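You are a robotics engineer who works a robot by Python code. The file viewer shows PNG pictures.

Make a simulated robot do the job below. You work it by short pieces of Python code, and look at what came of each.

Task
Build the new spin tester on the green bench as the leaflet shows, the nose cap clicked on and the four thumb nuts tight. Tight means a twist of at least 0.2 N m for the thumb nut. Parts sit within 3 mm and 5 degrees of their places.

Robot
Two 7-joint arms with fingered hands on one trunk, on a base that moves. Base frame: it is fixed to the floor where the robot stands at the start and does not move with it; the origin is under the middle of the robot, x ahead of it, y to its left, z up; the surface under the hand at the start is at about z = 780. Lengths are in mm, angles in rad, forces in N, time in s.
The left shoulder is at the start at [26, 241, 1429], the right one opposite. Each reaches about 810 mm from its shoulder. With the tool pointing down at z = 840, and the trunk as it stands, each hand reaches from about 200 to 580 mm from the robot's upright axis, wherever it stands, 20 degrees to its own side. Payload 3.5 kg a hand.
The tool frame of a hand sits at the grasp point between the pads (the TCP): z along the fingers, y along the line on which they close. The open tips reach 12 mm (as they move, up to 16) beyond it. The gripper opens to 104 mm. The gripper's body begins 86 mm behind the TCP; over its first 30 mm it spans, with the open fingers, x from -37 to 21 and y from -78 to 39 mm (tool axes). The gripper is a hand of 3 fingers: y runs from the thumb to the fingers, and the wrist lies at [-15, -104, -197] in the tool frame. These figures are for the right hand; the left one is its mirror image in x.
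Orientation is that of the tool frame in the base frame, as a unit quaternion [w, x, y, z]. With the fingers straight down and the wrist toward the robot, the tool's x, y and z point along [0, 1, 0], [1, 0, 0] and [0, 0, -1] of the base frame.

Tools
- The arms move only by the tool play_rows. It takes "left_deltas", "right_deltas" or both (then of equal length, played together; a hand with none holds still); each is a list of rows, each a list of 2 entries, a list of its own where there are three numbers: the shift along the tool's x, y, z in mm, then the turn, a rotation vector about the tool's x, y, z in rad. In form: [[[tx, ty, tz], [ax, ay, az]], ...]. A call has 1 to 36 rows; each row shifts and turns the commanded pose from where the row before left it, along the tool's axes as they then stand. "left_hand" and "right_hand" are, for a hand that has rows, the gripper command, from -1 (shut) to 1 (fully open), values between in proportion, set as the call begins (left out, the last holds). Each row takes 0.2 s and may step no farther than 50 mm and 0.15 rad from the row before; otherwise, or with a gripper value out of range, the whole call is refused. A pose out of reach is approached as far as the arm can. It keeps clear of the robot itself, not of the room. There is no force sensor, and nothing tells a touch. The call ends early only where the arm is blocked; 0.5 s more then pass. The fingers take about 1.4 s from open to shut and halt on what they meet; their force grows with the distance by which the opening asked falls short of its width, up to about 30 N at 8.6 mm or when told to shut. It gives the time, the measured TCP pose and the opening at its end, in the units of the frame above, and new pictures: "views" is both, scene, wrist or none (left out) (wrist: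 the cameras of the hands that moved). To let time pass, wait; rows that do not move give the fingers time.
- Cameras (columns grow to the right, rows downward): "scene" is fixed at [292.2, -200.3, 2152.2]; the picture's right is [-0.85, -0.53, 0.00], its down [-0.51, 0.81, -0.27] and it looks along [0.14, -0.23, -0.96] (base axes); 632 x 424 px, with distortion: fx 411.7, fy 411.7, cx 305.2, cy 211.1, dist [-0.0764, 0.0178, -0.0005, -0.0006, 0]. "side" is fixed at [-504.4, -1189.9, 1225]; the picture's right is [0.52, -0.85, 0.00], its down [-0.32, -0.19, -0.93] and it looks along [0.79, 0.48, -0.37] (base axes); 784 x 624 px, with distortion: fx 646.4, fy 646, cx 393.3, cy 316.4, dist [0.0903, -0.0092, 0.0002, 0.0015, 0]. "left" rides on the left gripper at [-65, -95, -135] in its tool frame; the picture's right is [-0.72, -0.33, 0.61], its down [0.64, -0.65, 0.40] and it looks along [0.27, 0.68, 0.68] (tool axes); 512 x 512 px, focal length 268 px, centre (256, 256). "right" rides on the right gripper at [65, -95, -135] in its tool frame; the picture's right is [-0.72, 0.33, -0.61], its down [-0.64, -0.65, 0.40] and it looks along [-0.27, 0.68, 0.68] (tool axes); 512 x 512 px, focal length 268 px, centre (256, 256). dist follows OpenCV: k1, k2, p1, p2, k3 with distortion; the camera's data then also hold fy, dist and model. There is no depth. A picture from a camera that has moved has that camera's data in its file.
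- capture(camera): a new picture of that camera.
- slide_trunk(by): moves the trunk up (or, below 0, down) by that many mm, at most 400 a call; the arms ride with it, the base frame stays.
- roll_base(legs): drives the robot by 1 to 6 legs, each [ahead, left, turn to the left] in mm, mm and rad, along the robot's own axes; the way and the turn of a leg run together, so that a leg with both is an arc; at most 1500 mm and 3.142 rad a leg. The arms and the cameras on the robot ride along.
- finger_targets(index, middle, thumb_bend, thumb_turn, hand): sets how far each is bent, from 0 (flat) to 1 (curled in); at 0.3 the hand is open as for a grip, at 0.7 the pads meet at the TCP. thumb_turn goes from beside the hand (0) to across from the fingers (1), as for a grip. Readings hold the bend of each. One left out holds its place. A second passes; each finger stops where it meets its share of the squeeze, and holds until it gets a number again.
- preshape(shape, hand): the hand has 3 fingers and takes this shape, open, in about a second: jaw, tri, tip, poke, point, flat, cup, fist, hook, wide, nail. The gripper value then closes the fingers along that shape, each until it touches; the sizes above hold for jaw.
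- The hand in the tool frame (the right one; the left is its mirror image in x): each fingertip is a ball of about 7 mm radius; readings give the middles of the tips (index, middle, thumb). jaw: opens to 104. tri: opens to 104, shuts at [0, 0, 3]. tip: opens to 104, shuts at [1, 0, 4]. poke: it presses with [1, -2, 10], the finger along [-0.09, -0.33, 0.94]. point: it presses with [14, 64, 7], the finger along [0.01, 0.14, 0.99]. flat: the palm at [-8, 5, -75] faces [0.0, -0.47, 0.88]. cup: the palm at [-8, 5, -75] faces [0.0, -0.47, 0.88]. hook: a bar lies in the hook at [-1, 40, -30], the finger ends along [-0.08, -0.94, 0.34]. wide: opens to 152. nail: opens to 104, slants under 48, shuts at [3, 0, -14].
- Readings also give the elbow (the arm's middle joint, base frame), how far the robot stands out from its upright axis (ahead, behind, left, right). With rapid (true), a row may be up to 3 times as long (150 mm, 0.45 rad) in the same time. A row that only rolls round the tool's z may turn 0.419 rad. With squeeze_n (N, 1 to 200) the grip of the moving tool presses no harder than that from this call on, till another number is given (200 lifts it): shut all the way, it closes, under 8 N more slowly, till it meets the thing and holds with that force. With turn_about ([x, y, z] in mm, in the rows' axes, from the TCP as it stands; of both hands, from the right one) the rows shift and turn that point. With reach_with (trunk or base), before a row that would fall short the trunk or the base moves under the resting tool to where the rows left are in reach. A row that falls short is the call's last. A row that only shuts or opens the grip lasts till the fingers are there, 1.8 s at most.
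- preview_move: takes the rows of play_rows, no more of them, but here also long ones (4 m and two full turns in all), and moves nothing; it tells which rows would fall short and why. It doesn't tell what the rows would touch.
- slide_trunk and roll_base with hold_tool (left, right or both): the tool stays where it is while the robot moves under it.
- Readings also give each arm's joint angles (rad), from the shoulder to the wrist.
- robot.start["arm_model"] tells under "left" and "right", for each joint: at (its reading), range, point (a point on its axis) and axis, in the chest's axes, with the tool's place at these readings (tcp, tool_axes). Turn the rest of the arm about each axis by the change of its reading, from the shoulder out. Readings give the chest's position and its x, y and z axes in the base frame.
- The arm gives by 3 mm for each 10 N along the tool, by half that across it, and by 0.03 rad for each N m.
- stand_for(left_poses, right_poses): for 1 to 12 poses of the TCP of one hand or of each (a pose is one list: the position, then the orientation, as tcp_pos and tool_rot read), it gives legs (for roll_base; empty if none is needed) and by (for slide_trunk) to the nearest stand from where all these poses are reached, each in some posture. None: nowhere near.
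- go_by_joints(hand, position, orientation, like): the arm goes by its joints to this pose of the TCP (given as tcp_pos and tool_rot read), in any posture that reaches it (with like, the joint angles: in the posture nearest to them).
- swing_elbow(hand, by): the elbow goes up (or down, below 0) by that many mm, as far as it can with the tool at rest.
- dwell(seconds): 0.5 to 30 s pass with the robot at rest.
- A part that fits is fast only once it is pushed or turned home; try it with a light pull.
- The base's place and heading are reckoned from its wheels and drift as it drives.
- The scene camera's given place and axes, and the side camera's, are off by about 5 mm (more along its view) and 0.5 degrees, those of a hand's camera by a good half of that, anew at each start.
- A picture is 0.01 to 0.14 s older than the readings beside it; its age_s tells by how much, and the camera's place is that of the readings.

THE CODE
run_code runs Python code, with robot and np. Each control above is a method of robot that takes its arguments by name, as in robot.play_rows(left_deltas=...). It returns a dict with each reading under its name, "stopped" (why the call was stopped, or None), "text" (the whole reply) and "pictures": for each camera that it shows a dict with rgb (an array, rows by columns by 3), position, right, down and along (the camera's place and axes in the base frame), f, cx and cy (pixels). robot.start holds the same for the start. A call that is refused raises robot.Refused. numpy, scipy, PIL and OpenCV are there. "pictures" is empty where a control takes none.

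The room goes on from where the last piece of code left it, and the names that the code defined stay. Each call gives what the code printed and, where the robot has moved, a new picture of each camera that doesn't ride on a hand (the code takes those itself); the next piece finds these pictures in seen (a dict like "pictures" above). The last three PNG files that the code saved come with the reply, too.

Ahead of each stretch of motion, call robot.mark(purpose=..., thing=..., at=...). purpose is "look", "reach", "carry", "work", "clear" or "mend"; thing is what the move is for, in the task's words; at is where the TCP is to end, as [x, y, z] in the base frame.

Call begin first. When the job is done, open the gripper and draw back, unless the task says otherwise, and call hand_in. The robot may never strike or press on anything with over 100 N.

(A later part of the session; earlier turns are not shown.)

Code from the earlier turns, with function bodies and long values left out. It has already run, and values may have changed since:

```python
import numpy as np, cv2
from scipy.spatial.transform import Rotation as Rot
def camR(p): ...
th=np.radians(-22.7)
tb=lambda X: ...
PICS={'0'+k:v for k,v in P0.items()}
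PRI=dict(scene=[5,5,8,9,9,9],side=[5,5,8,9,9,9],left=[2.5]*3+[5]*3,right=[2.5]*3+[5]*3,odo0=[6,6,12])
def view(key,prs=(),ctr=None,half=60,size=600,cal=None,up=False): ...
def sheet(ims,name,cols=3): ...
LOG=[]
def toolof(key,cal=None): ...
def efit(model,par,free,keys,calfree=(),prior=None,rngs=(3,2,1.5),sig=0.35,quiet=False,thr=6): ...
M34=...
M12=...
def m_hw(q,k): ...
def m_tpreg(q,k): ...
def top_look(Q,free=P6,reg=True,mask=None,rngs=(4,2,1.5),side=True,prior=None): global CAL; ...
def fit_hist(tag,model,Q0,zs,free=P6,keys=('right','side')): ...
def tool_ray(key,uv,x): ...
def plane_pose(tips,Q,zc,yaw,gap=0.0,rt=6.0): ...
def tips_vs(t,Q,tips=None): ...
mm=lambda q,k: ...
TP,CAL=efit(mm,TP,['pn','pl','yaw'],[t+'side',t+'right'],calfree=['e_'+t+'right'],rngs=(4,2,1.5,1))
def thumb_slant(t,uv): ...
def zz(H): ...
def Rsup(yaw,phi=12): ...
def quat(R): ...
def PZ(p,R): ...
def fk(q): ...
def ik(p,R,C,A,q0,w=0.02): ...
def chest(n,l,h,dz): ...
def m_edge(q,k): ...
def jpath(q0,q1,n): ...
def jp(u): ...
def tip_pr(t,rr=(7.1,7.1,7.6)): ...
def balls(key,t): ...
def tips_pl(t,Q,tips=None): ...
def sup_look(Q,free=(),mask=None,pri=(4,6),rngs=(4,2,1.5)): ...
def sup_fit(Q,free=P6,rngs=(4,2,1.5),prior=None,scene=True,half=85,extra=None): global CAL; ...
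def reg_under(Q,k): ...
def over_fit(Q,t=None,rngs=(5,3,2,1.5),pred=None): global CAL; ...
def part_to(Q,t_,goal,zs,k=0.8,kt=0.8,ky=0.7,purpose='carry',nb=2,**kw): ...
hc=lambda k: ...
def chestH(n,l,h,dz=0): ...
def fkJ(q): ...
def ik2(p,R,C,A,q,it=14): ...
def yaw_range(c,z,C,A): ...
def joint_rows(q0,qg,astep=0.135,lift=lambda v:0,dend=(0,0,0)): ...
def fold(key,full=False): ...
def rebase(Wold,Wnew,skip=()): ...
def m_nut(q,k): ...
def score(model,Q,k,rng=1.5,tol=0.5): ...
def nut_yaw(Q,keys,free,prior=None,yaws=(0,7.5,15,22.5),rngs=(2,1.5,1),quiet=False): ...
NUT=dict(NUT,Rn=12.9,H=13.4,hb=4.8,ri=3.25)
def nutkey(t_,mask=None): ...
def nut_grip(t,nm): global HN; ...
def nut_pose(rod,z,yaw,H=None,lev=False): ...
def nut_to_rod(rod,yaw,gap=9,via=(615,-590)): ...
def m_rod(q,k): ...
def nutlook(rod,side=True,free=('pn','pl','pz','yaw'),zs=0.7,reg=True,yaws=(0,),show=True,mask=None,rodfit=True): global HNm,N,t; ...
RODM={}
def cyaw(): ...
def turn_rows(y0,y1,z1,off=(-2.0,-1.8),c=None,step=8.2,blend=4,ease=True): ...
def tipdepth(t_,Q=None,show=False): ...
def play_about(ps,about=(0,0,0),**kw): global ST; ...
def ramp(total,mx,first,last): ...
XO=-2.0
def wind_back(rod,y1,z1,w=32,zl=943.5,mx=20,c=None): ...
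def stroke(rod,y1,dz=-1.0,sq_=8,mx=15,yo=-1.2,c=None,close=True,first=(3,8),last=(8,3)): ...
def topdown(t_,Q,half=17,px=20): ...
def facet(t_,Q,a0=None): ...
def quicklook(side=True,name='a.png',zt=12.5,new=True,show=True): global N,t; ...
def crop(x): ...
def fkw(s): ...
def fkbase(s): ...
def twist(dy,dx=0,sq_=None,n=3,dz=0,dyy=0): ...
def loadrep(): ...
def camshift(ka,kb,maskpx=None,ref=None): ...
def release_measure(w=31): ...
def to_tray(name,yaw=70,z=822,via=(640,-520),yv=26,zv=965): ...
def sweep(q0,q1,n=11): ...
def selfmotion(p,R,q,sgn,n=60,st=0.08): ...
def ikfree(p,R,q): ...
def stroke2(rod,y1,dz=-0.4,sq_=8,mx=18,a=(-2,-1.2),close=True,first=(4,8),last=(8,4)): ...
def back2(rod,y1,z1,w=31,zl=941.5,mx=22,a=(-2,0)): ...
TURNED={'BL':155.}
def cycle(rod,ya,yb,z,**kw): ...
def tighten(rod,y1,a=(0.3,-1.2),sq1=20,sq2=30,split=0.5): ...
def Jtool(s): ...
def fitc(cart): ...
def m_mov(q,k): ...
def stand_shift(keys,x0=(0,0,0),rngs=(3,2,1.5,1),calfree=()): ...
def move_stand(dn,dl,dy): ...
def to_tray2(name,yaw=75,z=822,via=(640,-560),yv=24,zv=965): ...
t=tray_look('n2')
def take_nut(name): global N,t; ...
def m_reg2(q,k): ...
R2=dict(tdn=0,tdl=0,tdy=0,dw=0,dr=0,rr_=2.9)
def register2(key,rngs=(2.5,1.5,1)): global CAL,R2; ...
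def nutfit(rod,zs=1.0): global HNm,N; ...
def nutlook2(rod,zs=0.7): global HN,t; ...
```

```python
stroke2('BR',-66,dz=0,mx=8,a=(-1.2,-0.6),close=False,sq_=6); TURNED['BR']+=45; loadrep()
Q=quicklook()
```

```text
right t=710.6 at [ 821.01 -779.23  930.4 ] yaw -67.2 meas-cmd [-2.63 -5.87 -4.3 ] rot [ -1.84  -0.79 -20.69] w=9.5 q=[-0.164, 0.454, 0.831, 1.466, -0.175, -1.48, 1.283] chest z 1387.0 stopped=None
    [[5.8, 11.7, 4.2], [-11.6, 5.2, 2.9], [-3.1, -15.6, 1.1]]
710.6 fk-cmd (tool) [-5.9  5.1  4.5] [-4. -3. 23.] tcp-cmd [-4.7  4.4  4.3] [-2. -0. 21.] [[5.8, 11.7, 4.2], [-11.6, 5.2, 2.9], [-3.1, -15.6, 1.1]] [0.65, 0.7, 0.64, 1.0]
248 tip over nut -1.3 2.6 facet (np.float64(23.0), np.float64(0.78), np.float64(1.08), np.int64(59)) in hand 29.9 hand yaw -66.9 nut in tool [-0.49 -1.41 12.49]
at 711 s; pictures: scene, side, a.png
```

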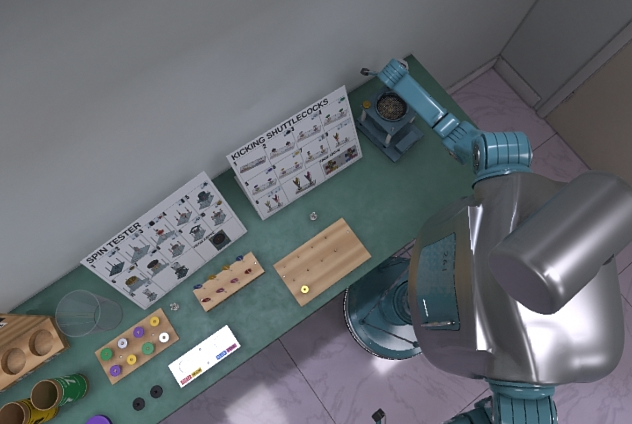

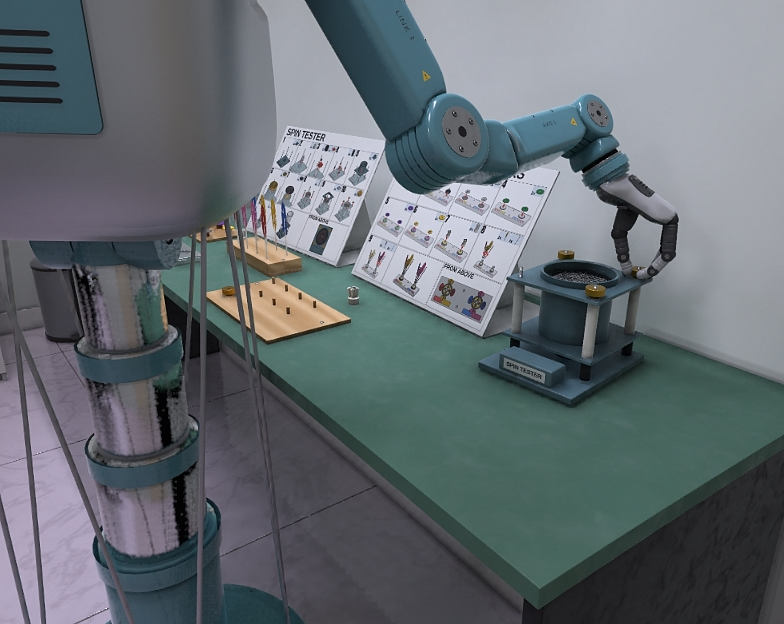

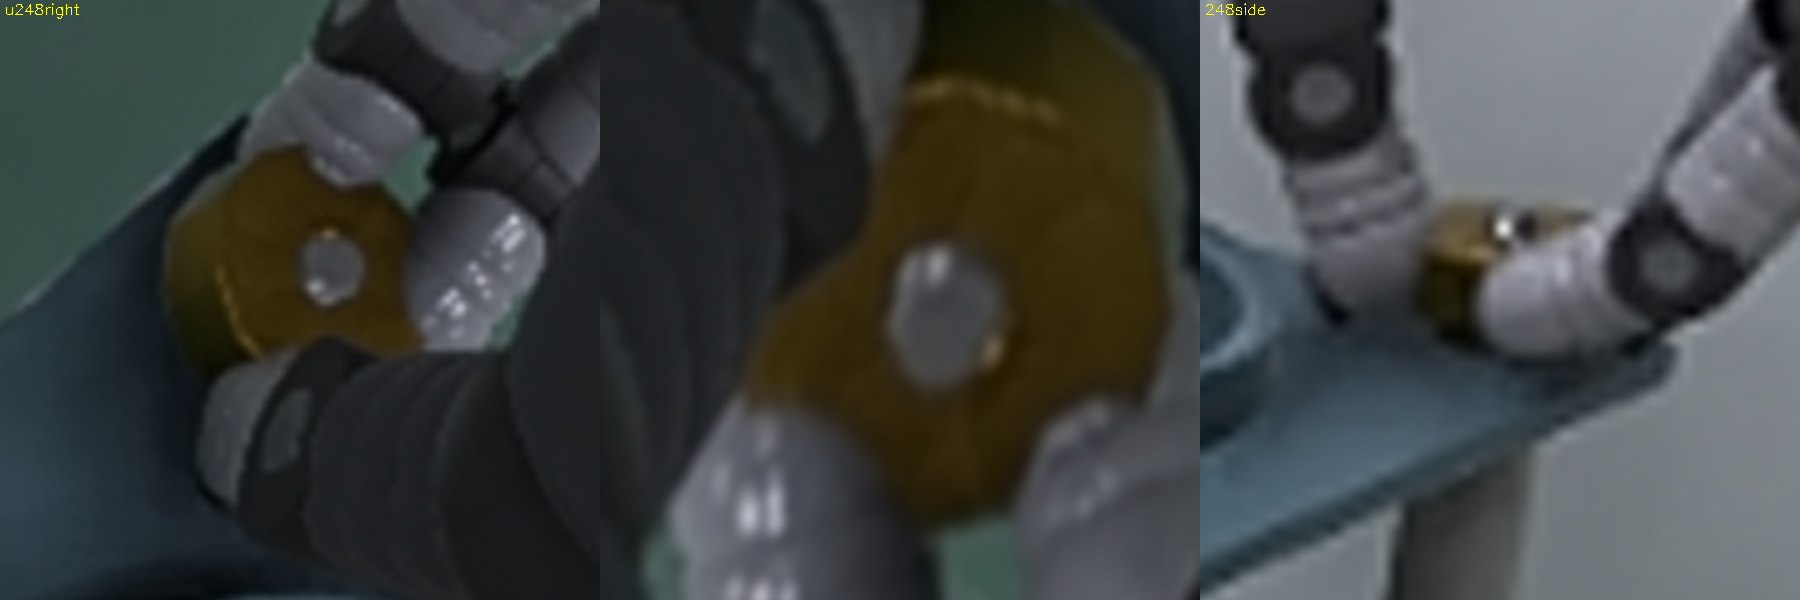

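```python
back2('BR',66,933.9,zl=940,w=31,a=(-1.0,0.8)); Q=quicklook(name='b.png',zt=11.5); loadrep()
stroke2('BR',46,dz=0,mx=7,a=(-1.0,0.4),sq_=14,first=(3,),last=(4,)); TURNED['BR']+=20; loadrep()
Q=quicklook(zt=11.5)
```

```text
right t=714.4 at [ 820.78 -777.91  928.6 ] yaw 64.8 meas-cmd [-0.28 -4.29 -5.3 ] rot [  2.    -0.02 -20.97] w=32.2 q=[-0.494, 0.922, 0.712, 0.75, 1.815, -1.18, -1.62] chest z 1386.8 stopped=None
249 tip over nut -1.85 0.85 facet (np.float64(28.0), np.float64(0.78), np.float64(1.22), np.int64(165)) in hand 22.6 hand yaw 65.4 nut in tool [-0.94 -0.32 11.5 ]
714.4 fk-cmd (tool) [-2.3 -4.1  4.6] [-3.  2. 18.] tcp-cmd [-1.6 -4.   5.3] [-2.  1. 21.] [[6.2, 23.8, 3.7], [-10.9, 21.1, 3.9], [-0.6, -24.1, 2.9]] [0.58, 0.58, 0.58, 1.0]
right t=716.6 at [ 819.2  -777.49  930.4 ] yaw 45.0 meas-cmd [-2.11 -4.6  -3.5 ] rot [  0.37   1.96 -16.86] w=10.9 q=[-0.686, 0.801, 0.798, 1.079, 1.714, -0.897, -1.148] chest z 1386.8 stopped=None
    [[7.0, 8.7, 4.2], [-11.8, 13.5, 2.1], [-2.2, -14.1, 2.1]]
716.6 fk-cmd (tool) [-1.  -5.1  3.2] [ 3.  1. 17.] tcp-cmd [-1.8 -4.7  3.5] [ 1.  2. 17.] [[7.0, 8.7, 4.2], [-11.8, 13.5, 2.1], [-2.2, -14.1, 2.1]] [0.68, 0.67, 0.65, 1.0]
250 tip over nut -1.8 1.62 facet (np.float64(17.5), np.float64(0.98), np.float64(1.15), np.int64(90)) in hand 2.1 hand yaw 45.4 nut in tool [-3.11 -0.32 11.5 ]
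at 717 s; pictures: scene, side, b.png, a.png
```

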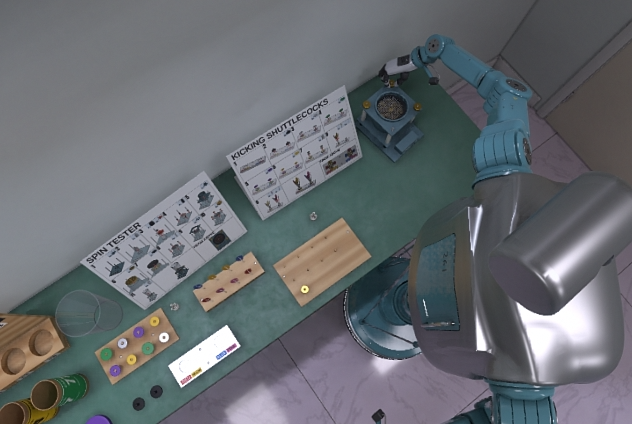

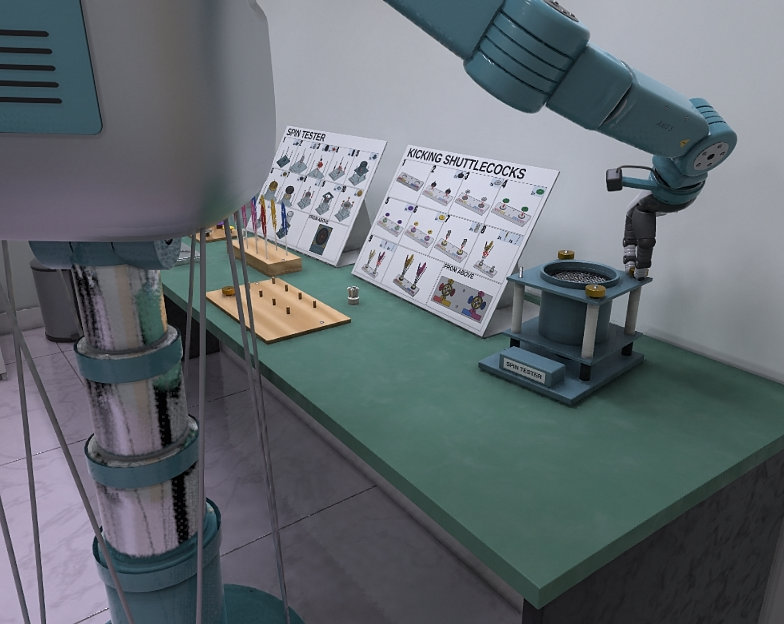

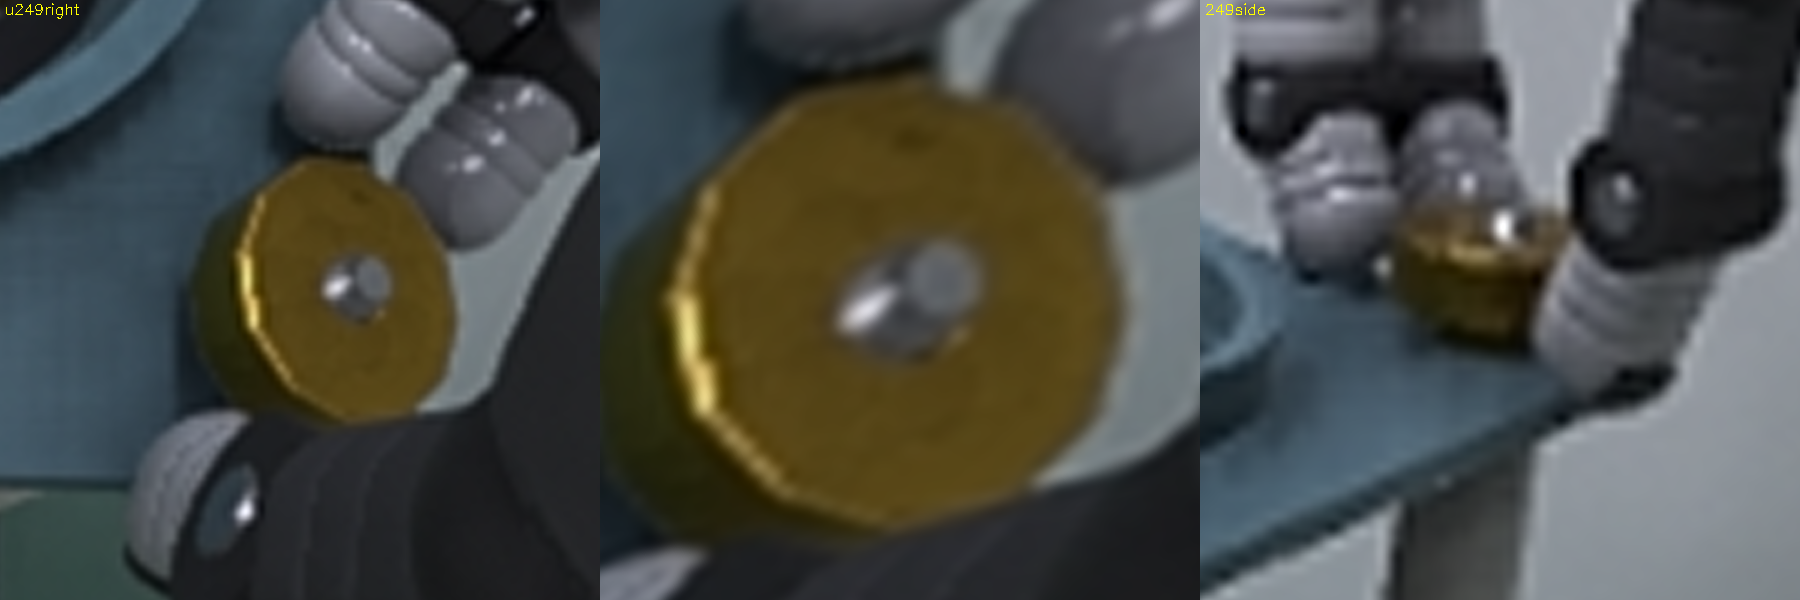

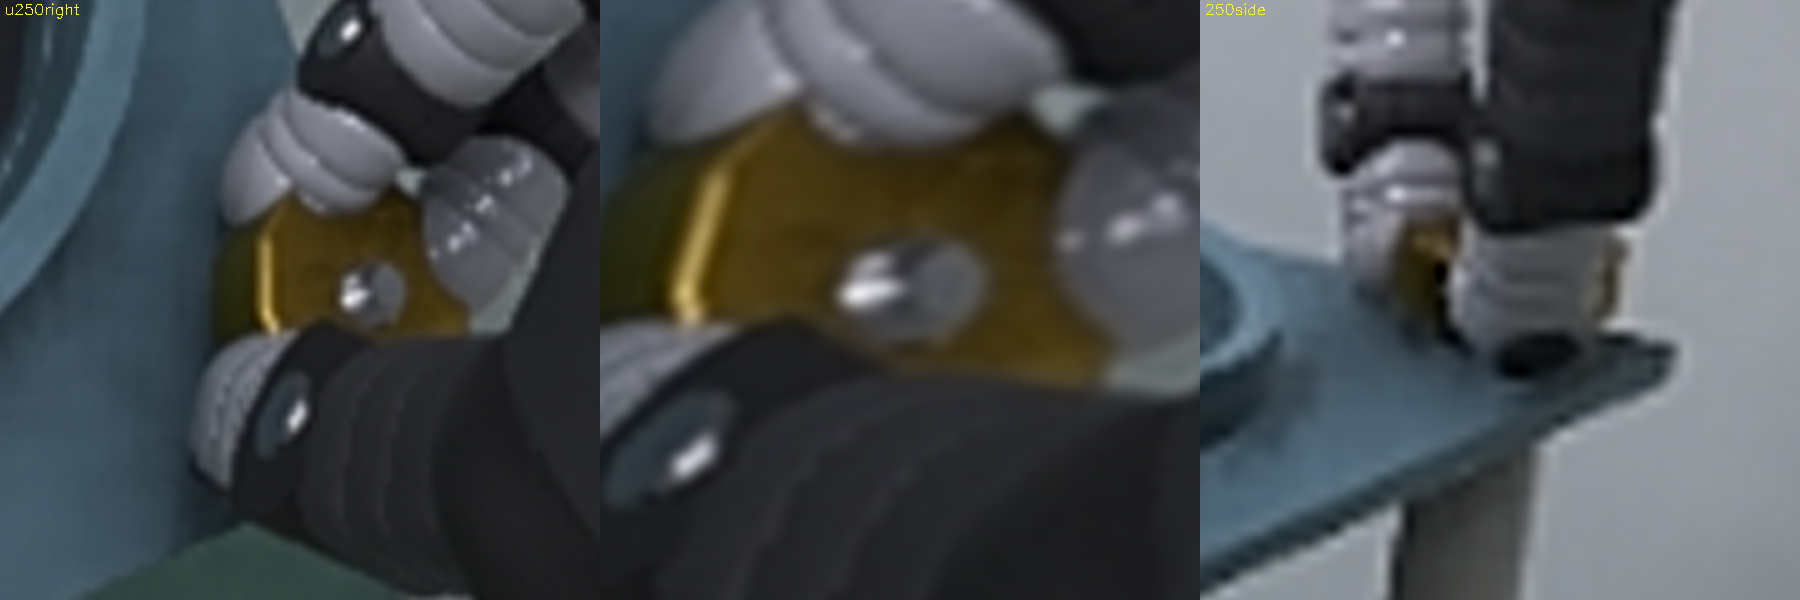

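```python
def nut_z_in_tool(a):
    """height of the TCP over the top plate, from the hand picture"""
    global CAL,R2
    key=a+'right'; old=CAL.get('e_'+key); PICS[key]['mask']=M34|M12
    sh=dict(dn=2.25,dl=-3.45,dy=-1.9) if int(a)<232 else dict(dn=0,dl=0,dy=0)
    PRI['e_'+key]=[2.5]*3+[4]*3; CAL['e_'+key]=np.zeros(6); best=None
    for dz in(-1.5,0,1.5):
        CAL['e_'+key]=np.r_[camR(PICS[key])@[0,0,dz],0,0,0]; _,cal=efit(m_mov,sh,[],[key],calfree=['e_'+key],rngs=(4,2.5,1.5),quiet=True); CAL=cal; s=score(m_mov,sh,key)
        if best is None or s>best[0]: best=(s,cal['e_'+key].copy())
    CAL['e_'+key]=best[1]; T,R=toolof(key); s=PICS[key]['st']; f=np.array(s['right_fingertips'])
    print(a,'tcp z',round(T[2],1),'reading',s['right_tcp_pos'][2],'fk',round(fkbase(s)[0][2],1),'gap',round(f[:2,1].mean()-f[2,1],1),'tip z',np.round((T+f@R.T)[:,2],1),'tilt',np.round(R.T@[0,0,-1000.],0)[:2])
for a in '196 197 198 199 201 202 205 206 207 209 210 224 226 227 228 229 242 243 244 246 247 248 250'.split(): nut_z_in_tool(a)
```

```text
196 tcp z 935.2 reading 930.7 fk 932.2 gap 33.7 tip z [931.1 931.3 932.3] tilt [3. 2.]
197 tcp z 934.6 reading 931.4 fk 931.6 gap 32.2 tip z [930.6 931.2 930.7] tilt [ 7. -3.]
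198 tcp z 934.3 reading 930.2 fk 931.7 gap 31.3 tip z [930.9 929.9 930.5] tilt [-6. -2.]
199 tcp z 934.9 reading 930.4 fk 931.6 gap 26.0 tip z [931.7 932.  933.5] tilt [6. 5.]
201 tcp z 934.7 reading 930.8 fk 931.7 gap 24.8 tip z [931.3 931.6 931.8] tilt [ 3. -0.]
202 tcp z 935.0 reading 931.0 fk 931.5 gap 25.0 tip z [931.6 931.8 933. ] tilt [4. 2.]
205 tcp z 935.7 reading 932.2 fk 931.6 gap 32.8 tip z [932.8 932.3 932.5] tilt [ 2. -5.]
206 tcp z 935.5 reading 932.2 fk 931.4 gap 32.7 tip z [932.3 932.6 931.7] tilt [ 2. -4.]
207 tcp z 934.7 reading 931.7 fk 932.1 gap 29.4 tip z [932.9 931.6 931.6] tilt [ 0. -5.]
209 tcp z 934.4 reading 930.1 fk 930.4 gap 31.0 tip z [930.4 931.3 932.3] tilt [-8. -7.]
210 tcp z 933.7 reading 930.3 fk 930.8 gap 31.4 tip z [929.2 930.4 931.7] tilt [-3. -2.]
224 tcp z 934.8 reading 931.2 fk 932.1 gap 33.2 tip z [932.1 931.4 931.8] tilt [-4.  4.]
226 tcp z 934.8 reading 929.4 fk 931.4 gap 33.4 tip z [930.2 931.2 932.1] tilt [-4.  2.]
227 tcp z 936.5 reading 931.2 fk 932.3 gap 31.6 tip z [932.  932.8 933.5] tilt [-12.  -2.]
228 tcp z 936.2 reading 932.0 fk 931.6 gap 30.3 tip z [933.5 932.2 933. ] tilt [-12.   2.]
229 tcp z 935.4 reading 932.3 fk 932.5 gap 30.3 tip z [932.4 931.  932.6] tilt [-15.   5.]
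242 tcp z 934.8 reading 931.0 fk 930.8 gap 32.6 tip z [930.1 931.5 931.8] tilt [-6.  0.]
243 tcp z 933.5 reading 932.3 fk 930.2 gap 32.0 tip z [929.4 929.7 930.7] tilt [11. -3.]
244 tcp z 933.5 reading 931.7 fk 930.6 gap 25.0 tip z [929.5 929.7 930. ] tilt [ 7. -5.]
246 tcp z 934.1 reading 930.3 fk 929.7 gap 25.5 tip z [930.  929.2 932.6] tilt [5. 8.]
247 tcp z 934.3 reading 931.5 fk 930.1 gap 25.7 tip z [930.  930.  930.8] tilt [-2. -7.]
248 tcp z 933.8 reading 930.4 fk 930.3 gap 24.0 tip z [929.6 931.  932.7] tilt [10. -4.]
250 tcp z 934.7 reading 930.4 fk 930.7 gap 25.2 tip z [930.4 932.5 932.7] tilt [3. 9.]
at 717 s; pictures: none, as the robot has not moved
```

```python
import inspect
print(NUT, RODM, TURNED, XO, t)
loadrep()
Q=quicklook()
print(stand_shift([t+'side']))
```

```text
{'pn': 0, 'pl': 0, 'pz': np.float64(790.8300313278971), 'yaw': 0, 'tn': 0, 'tl': 0, 'Rn': 12.9, 'H': 13.4, 'hb': 4.8, 'ri': 3.25} {'FR': (np.float64(703.4281634383661), np.float64(-789.9935519534116)), 'BL': (np.float64(806.1894275221981), np.float64(-654.4119433042555)), 'BR': (822.3, -773.3)} {'BL': 1719.0, 'BR': 1715} -2.0 250
716.6 fk-cmd (tool) [-1.  -5.1  3.2] [ 3.  1. 17.] tcp-cmd [-1.8 -4.7  3.5] [ 1.  2. 17.] [[7.0, 8.7, 4.2], [-11.8, 13.5, 2.1], [-2.2, -14.1, 2.1]] [0.68, 0.67, 0.65, 1.0]
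251 tip over nut -1.85 1.47 facet (np.float64(14.0), np.float64(1.09), np.float64(1.22), np.int64(88)) in hand 28.6 hand yaw 45.4 nut in tool [-3.57  0.47 12.5 ]
dn=-0.46(0.17)  dl=0.20(0.14)  dy=0.21(0.11)
    251side 321/336 med 0.22;
{'dn': np.float64(-0.46182710378090785), 'dl': np.float64(0.20371198654521505), 'dy': np.float64(0.20507075468429026)}
at 717 s; pictures: a.png
```

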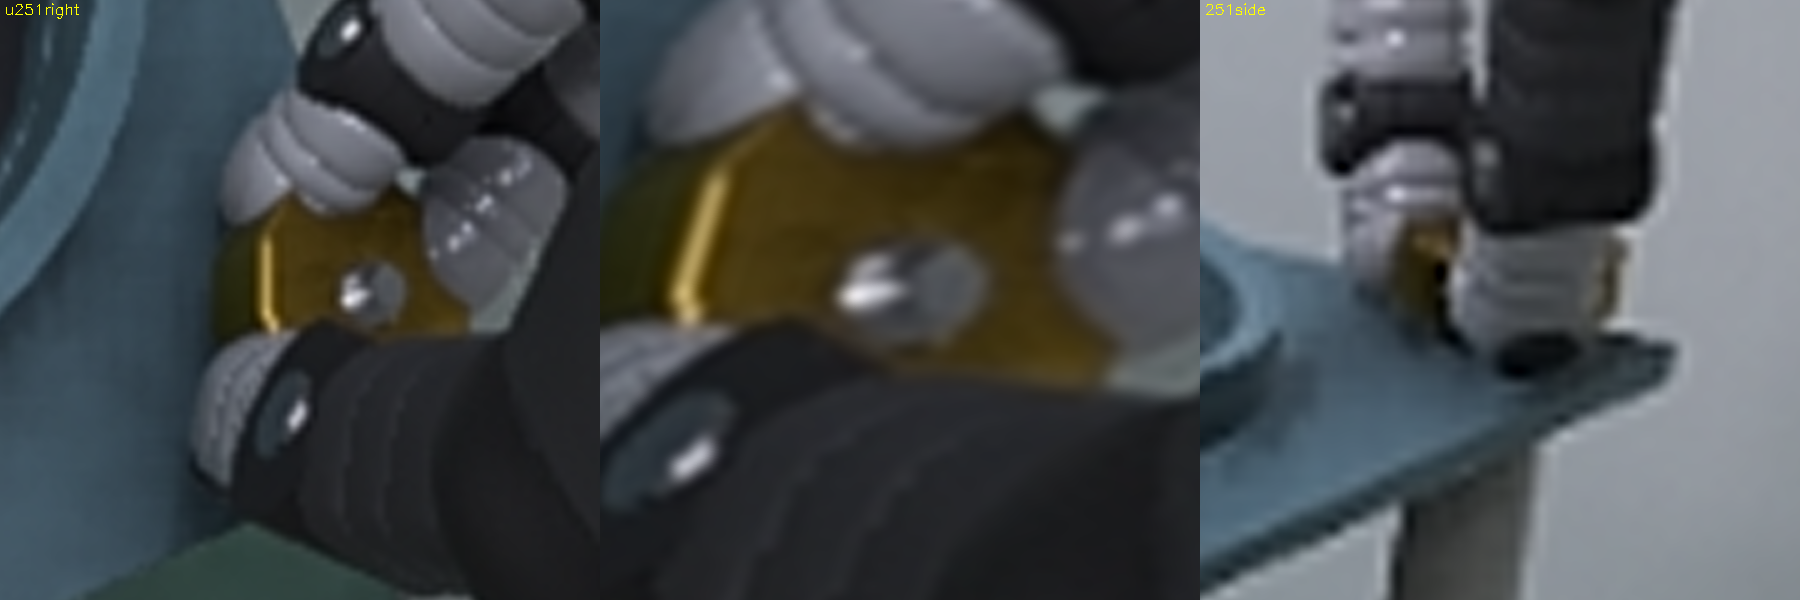

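```python
for side,(p,R),s in LOG:
    if s['clock']>440 and side=='right':
        f=np.array(s['right_fingertips']); gap=f[:2,1].mean()-f[2,1]
        y=np.degrees(np.arctan2(R[1,1],R[0,1])-th)
        if gap<40: 
            pm,Rm=fkbase(s)
            print(s['clock'],np.round(tb(p),1),round(y),'gap',round(gap,1),s['right_fingertips'],np.round(Rm.T@(pm-p),1),np.round(Rm.T@Rot.from_matrix(Rm@R.T).as_rotvec()*1000,0))
```

```text
445.0 [ 702.9 -793.6  935.7] 165 gap 32.8 [[6.0, 15.5, 3.2], [-10.6, 15.1, 3.3], [1.2, -17.5, 3.2]] [1.4 0.7 2.5] [ 2.  6. 15.]
451.1 [ 701.5 -793.   934.5] 155 gap 32.4 [[6.0, 14.6, 2.8], [-10.6, 15.1, 3.3], [1.2, -17.5, 3.2]] [1.8 0.4 2.4] [ 4.  7. 14.]
458.4 [ 702.9 -793.6  934.8] 165 gap 34.2 [[6.3, 16.2, 4.0], [-10.5, 14.9, 3.5], [0.8, -18.6, 3.6]] [1.9 0.7 3.5] [3. 3. 9.]
460.9 [ 702.3 -789.7  934.2] 60 gap 33.7 [[5.8, 15.4, 4.0], [-11.3, 13.7, 3.9], [0.8, -19.1, 2.9]] [ 0.4 -3.3  2. ] [ 2.  0. 12.]
463.8 [ 705.7 -792.3  934. ] -75 gap 32.2 [[5.8, 15.4, 4.0], [-10.3, 15.0, 3.5], [1.1, -17.0, 3.8]] [-1.3 -0.1  2.4] [-5. -6. 13.]
466.5 [ 701.5 -793.   933.8] 155 gap 31.3 [[7.4, 14.9, 3.5], [-10.7, 13.7, 4.4], [1.1, -17.0, 3.8]] [ 2.  -0.4  2.2] [-2. 10.  9.]
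474.1 [ 702.9 -793.6  934.2] 165 gap 33.1 [[5.8, 13.8, 3.8], [-12.1, 14.0, 4.0], [0.2, -19.2, 2.9]] [ 2.6 -0.7  3. ] [-0.  7.  9.]
476.6 [ 702.3 -789.7  933.9] 60 gap 26.0 [[5.9, 9.6, 3.1], [-10.5, 11.5, 2.9], [-0.7, -15.4, 1.5]] [-1.2 -2.4  2.3] [ 4. -2. 11.]
478.5 [ 704.1 -789.5  933.9] 15 gap 24.8 [[6.4, 7.9, 3.4], [-11.3, 9.8, 3.1], [-1.7, -15.9, 2.9]] [-2.4 -0.3  2.2] [ 1. -1.  7.]
479.5 [ 704.5 -789.6  933.9] 3 gap 25.0 [[6.1, 9.2, 3.3], [-10.2, 11.2, 3.2], [-1.6, -14.8, 2.0]] [-1.7 -0.2  2.4] [ 1. -1.  9.]
481.2 [ 705.7 -791.3  933.9] -49 gap 19.8 [[5.8, 4.6, 2.2], [-11.4, 13.7, 4.1], [5.2, -10.7, 2.6]] [3.4 1.1 2. ] [-9. 10. 14.]
484.0 [ 705.7 -791.3  935.4] -49 gap 32.8 [[6.1, 14.7, 3.8], [-11.4, 17.0, 3.5], [0.2, -17.0, 2.7]] [-0.5 -0.5  3.1] [-4. -1. 11.]
485.6 [ 705.7 -792.1  933.6] -69 gap 32.8 [[6.7, 13.8, 2.9], [-11.4, 17.0, 3.5], [-3.6, -17.4, 3.1]] [ 1.1 -0.5  2. ] [-6.  2.  3.]
486.6 [ 703.6 -792.9  933.6] -81 gap 32.7 [[5.7, 15.2, 3.3], [-10.6, 14.4, 3.0], [-1.4, -17.9, 3.8]] [-0.   1.2  2.2] [-6.  1.  8.]
488.1 [ 703.9 -793.6  933.6] -99 gap 29.4 [[7.4, 12.8, 1.9], [-11.1, 14.5, 3.2], [7.3, -15.7, 3.1]] [-1.3  1.1  1.5] [-5.  1.  3.]
490.6 [ 703.9 -793.6  933.6] -99 gap 34.0 [[5.5, 15.7, 3.9], [-11.1, 12.2, 3.9], [0.2, -20.1, 3.3]] [-1.5  2.9  2.3] [-6.  2.  6.]
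492.3 [ 702.8 -794.6  933.6] -135 gap 31.0 [[5.4, 13.3, 4.2], [-9.4, 13.0, 3.1], [-5.5, -17.8, 2.0]] [0.  2.3 3.2] [-5.  4.  3.]
494.1 [ 701.6 -794.6  933.6] 195 gap 31.4 [[1.1, 14.0, 4.5], [-12.3, 11.4, 3.3], [-4.2, -18.7, 1.9]] [0.5 2.5 2.8] [-3.  5. -2.]
517.9 [ 438.  -314.3  803.4] 70 gap 34.0 [[6.5, 13.8, 2.3], [-10.8, 14.7, 4.3], [0.8, -19.7, 2.9]] [-5.1  2.4  3.8] [-2. -1. 12.]
523.0 [ 807.9 -659.2  957.1] 103 gap 33.4 [[5.8, 12.8, 4.2], [-10.8, 14.7, 4.3], [0.8, -19.7, 2.9]] [ 0.4 -2.4  4. ] [2. 0. 9.]
523.9 [ 807.1 -658.5  953.1] 103 gap 33.4 [[5.8, 12.8, 4.2], [-10.8, 14.7, 4.3], [0.8, -19.7, 2.9]] [-1.3 -1.8  2.6] [-3. -1.  6.]
525.0 [ 807.  -658.1  947. ] 103 gap 33.4 [[5.8, 12.8, 4.2], [-10.8, 14.7, 4.3], [0.8, -19.7, 2.9]] [-0.6 -2.   3.1] [-7. -0.  6.]
526.3 [ 807.  -658.3  937.4] 103 gap 33.4 [[5.8, 12.8, 4.2], [-9.3, 12.5, 3.9], [0.8, -20.7, 3.1]] [-0.2 -4.5  3.4] [-3. -2.  3.]
529.5 [ 814.  -659.2  936.4] -52 gap 32.0 [[6.0, 13.0, 3.1], [-10.9, 13.9, 4.1], [0.4, -18.6, 4.2]] [-0.7  5.   1.3] [4. 8. 5.]
539.1 [ 812.3 -659.3  933. ] -52 gap 32.6 [[6.0, 16.7, 4.1], [-12.2, 13.0, 3.0], [0.4, -17.8, 3.6]] [-3.3  5.3  0.5] [5. 7. 5.]
547.0 [ 813.  -659.3  936.9] -52 gap 33.4 [[5.5, 14.0, 4.1], [-10.9, 13.9, 3.6], [0.4, -19.5, 2.7]] [-2.5  5.4  4. ] [-3. -1.  5.]
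554.6 [ 813.  -659.3  936.5] -52 gap 32.8 [[5.9, 14.7, 4.3], [-11.2, 11.9, 4.4], [-1.5, -19.5, 3.2]] [-3.3  4.1  2.6] [4. 7. 8.]
562.5 [ 813.  -659.3  936.1] -52 gap 32.8 [[6.5, 14.6, 4.0], [-11.2, 11.5, 4.1], [-0.9, -19.8, 3.1]] [-3.2  5.4  3. ] [ 3.  4. 11.]
570.2 [ 813.  -659.3  935.7] -52 gap 32.0 [[6.8, 13.4, 3.4], [-12.2, 13.3, 4.7], [0.7, -18.7, 2.8]] [-2.4  4.7  3.5] [ 1.  8. 12.]
577.8 [ 813.  -659.3  935.3] -52 gap 32.7 [[6.4, 13.7, 3.7], [-10.9, 12.1, 3.9], [-0.4, -19.8, 3.2]] [-2.8  5.8  2.2] [3. 8. 7.]
586.0 [ 813.  -659.3  934.9] -52 gap 33.7 [[6.4, 13.8, 4.3], [-11.1, 14.8, 4.3], [-0.5, -19.4, 2.8]] [-1.1  3.4  1.4] [ 3.  5. 13.]
594.3 [ 813.  -659.3  934.5] -52 gap 33.2 [[6.5, 15.2, 2.7], [-10.6, 14.4, 3.3], [-1.3, -18.4, 3.1]] [-1.7  4.7  2.3] [ 4.  9. 11.]
601.2 [ 810.7 -657.9  934.6] 44 gap 33.4 [[6.3, 12.2, 4.6], [-11.5, 13.7, 3.6], [0.7, -20.5, 2.8]] [-2.7 -0.8  3.2] [-1.  3.  6.]
603.2 [ 811.9 -658.5  934.6] -4 gap 31.6 [[6.3, 12.2, 4.6], [-11.5, 13.7, 3.6], [3.5, -18.6, 3.0]] [-2.   2.9  2.3] [-5.  8. 10.]
604.4 [ 811.8 -660.7  934.6] -22 gap 30.3 [[5.6, 10.7, 2.7], [-10.0, 15.1, 3.8], [-3.0, -17.4, 3.2]] [2.4 2.7 3.1] [-2. 12.  2.]
605.9 [ 809.9 -662.3  934.6] -50 gap 30.3 [[5.1, 11.4, 3.0], [-12.2, 14.4, 4.2], [-2.4, -17.4, 2.9]] [6.6 3.7 2.2] [ 4. 20.  2.]
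612.0 [ 811.5 -660.4  934.2] -11 gap 30.4 [[7.1, 8.7, 4.7], [-12.0, 13.0, 4.3], [-4.8, -19.6, 2.8]] [-0.9  4.5  2.1] [-4. 13.  8.]
613.9 [ 811.  -660.7  934.2] -44 gap -1.5 [[4.8, 1.3, 2.2], [-11.9, 3.3, 1.8], [11.2, 3.8, -3.7]] [3.4 7.9 2.1] [-1.  6. 12.]
615.4 [ 818.1 -663.4  958.2] -44 gap 0.5 [[4.7, -1.8, 1.6], [-10.7, -0.6, 2.1], [11.9, -1.7, 0.3]] [-0.5  3.2  1. ] [ 6.  6. 12.]
622.8 [ 447.5 -200.7  803.6] 75 gap 32.2 [[6.7, 15.2, 3.8], [-10.1, 15.9, 3.2], [-0.3, -16.7, 3.1]] [-5.8  1.9  2.7] [-2.  2. 11.]
628.6 [ 819.  -773.8  957. ] 73 gap 31.8 [[5.5, 14.1, 3.8], [-10.1, 15.9, 3.2], [-0.1, -16.8, 2.2]] [-2.1 -2.7  3.5] [-2.  0. 10.]
629.7 [ 818.8 -772.2  953.5] 73 gap 31.8 [[5.5, 14.1, 3.8], [-10.1, 15.9, 3.2], [-0.1, -16.8, 2.2]] [-1.1 -6.   3.8] [ 1.  4. 13.]
630.7 [ 818.3 -772.7  947.1] 73 gap 31.8 [[5.5, 14.1, 3.8], [-10.1, 15.9, 3.2], [-0.1, -16.8, 2.2]] [-1.3 -4.7  1.5] [-1.  1. 13.]
631.8 [ 818.4 -772.4  938.1] 73 gap 33.4 [[5.5, 14.1, 3.8], [-10.1, 15.9, 3.2], [-0.5, -18.4, 3.4]] [-0.9 -5.5  3.5] [-1.  2. 15.]
636.7 [ 825.5 -773.7  936.6] -98 gap 31.4 [[5.5, 14.1, 3.8], [-10.1, 15.9, 3.2], [1.0, -16.4, 3.0]] [1.7 6.1 2.3] [-7.  3. 13.]
644.3 [ 824.1 -774.8  936.6] -98 gap 32.4 [[5.7, 13.8, 3.9], [-10.4, 14.8, 3.6], [0.7, -18.1, 3.2]] [1.1 5.7 4.2] [-3.  4. 14.]
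652.1 [ 824.1 -774.8  936.6] -98 gap 33.0 [[6.6, 15.8, 2.3], [-10.9, 15.4, 2.6], [0.2, -17.4, 3.1]] [-1.6  3.3  5. ] [ 3. -1. 14.]
660.0 [ 824.1 -774.8  936.4] -98 gap 32.6 [[7.3, 13.8, 4.7], [-11.3, 13.0, 3.2], [0.1, -19.2, 3.0]] [0.6 5.  5.6] [-4. -0. 23.]
668.1 [ 824.1 -774.8  936.9] -98 gap 32.1 [[6.1, 12.4, 4.1], [-10.8, 15.8, 3.5], [1.5, -18.0, 1.7]] [2.1 5.1 5.7] [ 1.  2. 17.]
675.5 [ 824.1 -774.8  936.5] -98 gap 34.6 [[5.1, 15.4, 3.2], [-11.0, 14.7, 4.5], [0.2, -19.5, 2.8]] [0.9 5.9 3.9] [-0.  0. 16.]
683.6 [ 824.1 -774.8  936.1] -98 gap 34.6 [[6.3, 15.8, 3.1], [-10.9, 15.5, 2.9], [0.3, -18.9, 2.8]] [0.9 3.6 5.4] [-2.  3. 18.]
691.8 [ 824.1 -774.8  935.7] -98 gap 32.0 [[6.3, 12.6, 4.1], [-11.5, 15.7, 4.0], [-0.1, -17.9, 2.8]] [1.9 4.3 5.5] [-1.  2. 28.]
699.6 [ 824.1 -774.7  935.2] -97 gap 25.0 [[5.6, 9.0, 4.0], [-11.2, 11.1, 3.9], [-0.8, -15.0, 3.4]] [0.3 5.5 4.6] [-4.  4. 22.]
707.1 [ 822.3 -772.   934.7] 27 gap 25.5 [[5.8, 10.9, 4.0], [-12.1, 9.5, 4.9], [-0.3, -15.3, 1.7]] [-4. -3.  5.] [ 2.  0. 19.]
708.8 [ 823.3 -772.4  934.7] -21 gap 25.7 [[6.3, 10.4, 4.4], [-11.8, 9.8, 4.3], [-1.2, -15.6, 3.3]] [-4.   0.7  4.6] [-7.  5. 15.]
710.6 [ 823.6 -773.4  934.7] -66 gap 24.0 [[5.8, 11.7, 4.2], [-11.6, 5.2, 2.9], [-3.1, -15.6, 1.1]] [-5.9  5.1  4.5] [-4. -3. 23.]
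716.6 [ 821.3 -772.9  933.9] 46 gap 25.2 [[7.0, 8.7, 4.2], [-11.8, 13.5, 2.1], [-2.2, -14.1, 2.1]] [-1.  -5.1  3.2] [ 3.  1. 17.]
at 717 s; pictures: none, as the robot has not moved
```

```python
tA=t; QA=Q
twist(-14,sq_=20,n=3)
Q=quicklook(show=False)
def gripview(ts,Qs,name='a.png'):
    ims=[]
    for t_,Q_ in zip(ts,Qs):
        ims.append(view('u'+t_+'right',(),ctr=(242,312),half=40,size=600))
    for t_,Q_ in zip(ts,Qs):
        ims.append(cv2.resize(topdown(t_,Q_),(600,600)))
    sheet(ims,name,len(ts))
gripview([tA,t],[QA,Q]); print(stand_shift([t+'side']))
```

```text
717.7 fk-cmd (tool) [-0.4 -5.2  4.4] [-2.  5. 15.] tcp-cmd [-0.5 -3.5  4.2] [-3.  5. 15.] [[6.7, 4.2, 3.4], [-12.6, 12.4, 3.0], [-7.7, -12.9, 2.0]] [0.71, 0.66, 0.65, 1.0]
252 tip over nut -0.6 3.1 facet (np.float64(14.0), np.float64(1.56), np.float64(1.95), np.int64(64)) in hand 12.6 hand yaw 31.4 nut in tool [-2.87  1.88 12.5 ]
dn=-0.52(0.17)  dl=0.20(0.14)  dy=0.16(0.10)
    252side 314/336 med 0.20;
{'dn': np.float64(-0.5248472646841327), 'dl': np.float64(0.19817655808149115), 'dy': np.float64(0.15666983219834574)}
at 718 s; pictures: scene, side, a.png
```

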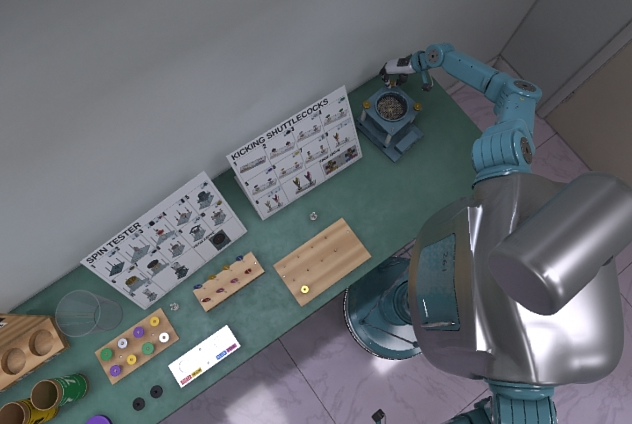

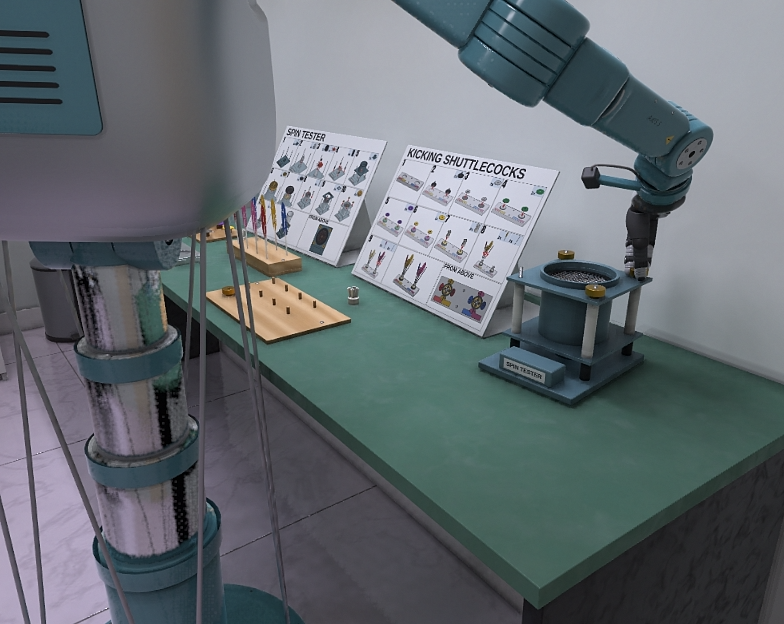

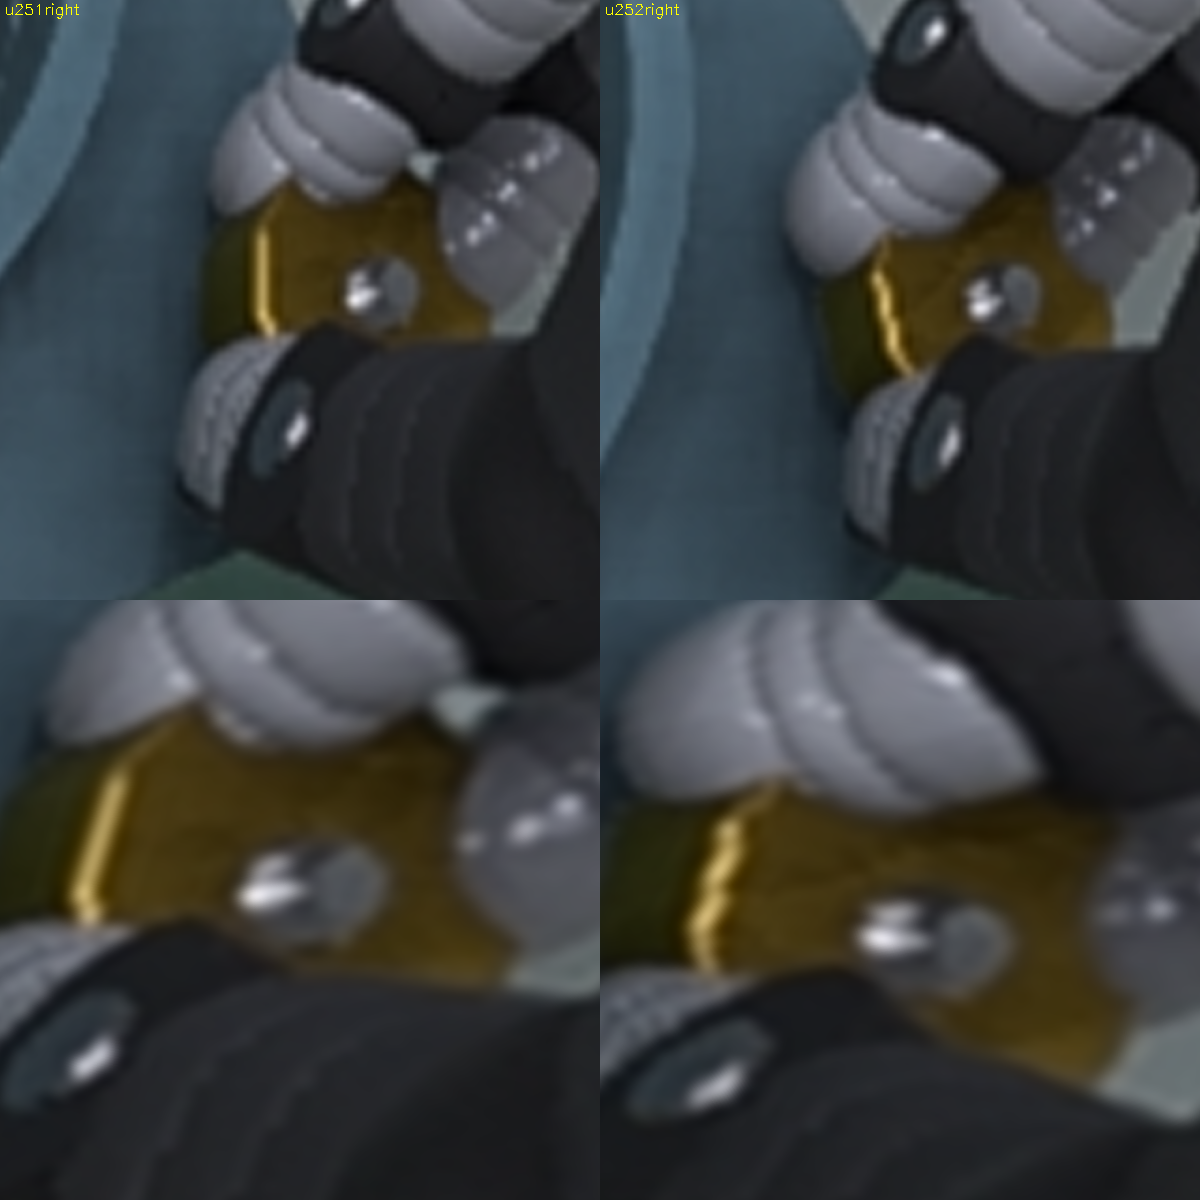

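```python
x=release_measure(); print(np.round(x,2))
```

```text
719.1 fk-cmd (tool) [-4.7 -2.5  4.1] [-2. -2. 15.] tcp-cmd [-3.9 -2.3  4.6] [-4. -2. 15.] [[6.4, 22.5, 3.8], [-11.3, 23.1, 4.6], [-2.3, -22.4, 2.8]] [0.58, 0.58, 0.58, 1.0]
dq [  7.   9.  -3. -12.  -2.   2.  -3.]
253 tip over nut -2.15 0.39 facet (np.float64(0.5), np.float64(1.01), np.float64(1.53), np.int64(159)) in hand 29.0 hand yaw 31.5 nut in tool [-1.08 -1.33 12.5 ]
shift (tool) [-2.04 -2.06 -0.08] turn mrad [-3.02 -7.89  1.68] sd [0.01 0.03 0.07 0.8  0.53 0.24] n 331 308 328 med 0.09935602870824312
twist held about 0.059 N m; side force [13.59 13.73]
[-2.04 -2.06 -0.08 -3.02 -7.89  1.68]
at 719 s; pictures: scene, side, a.png
```

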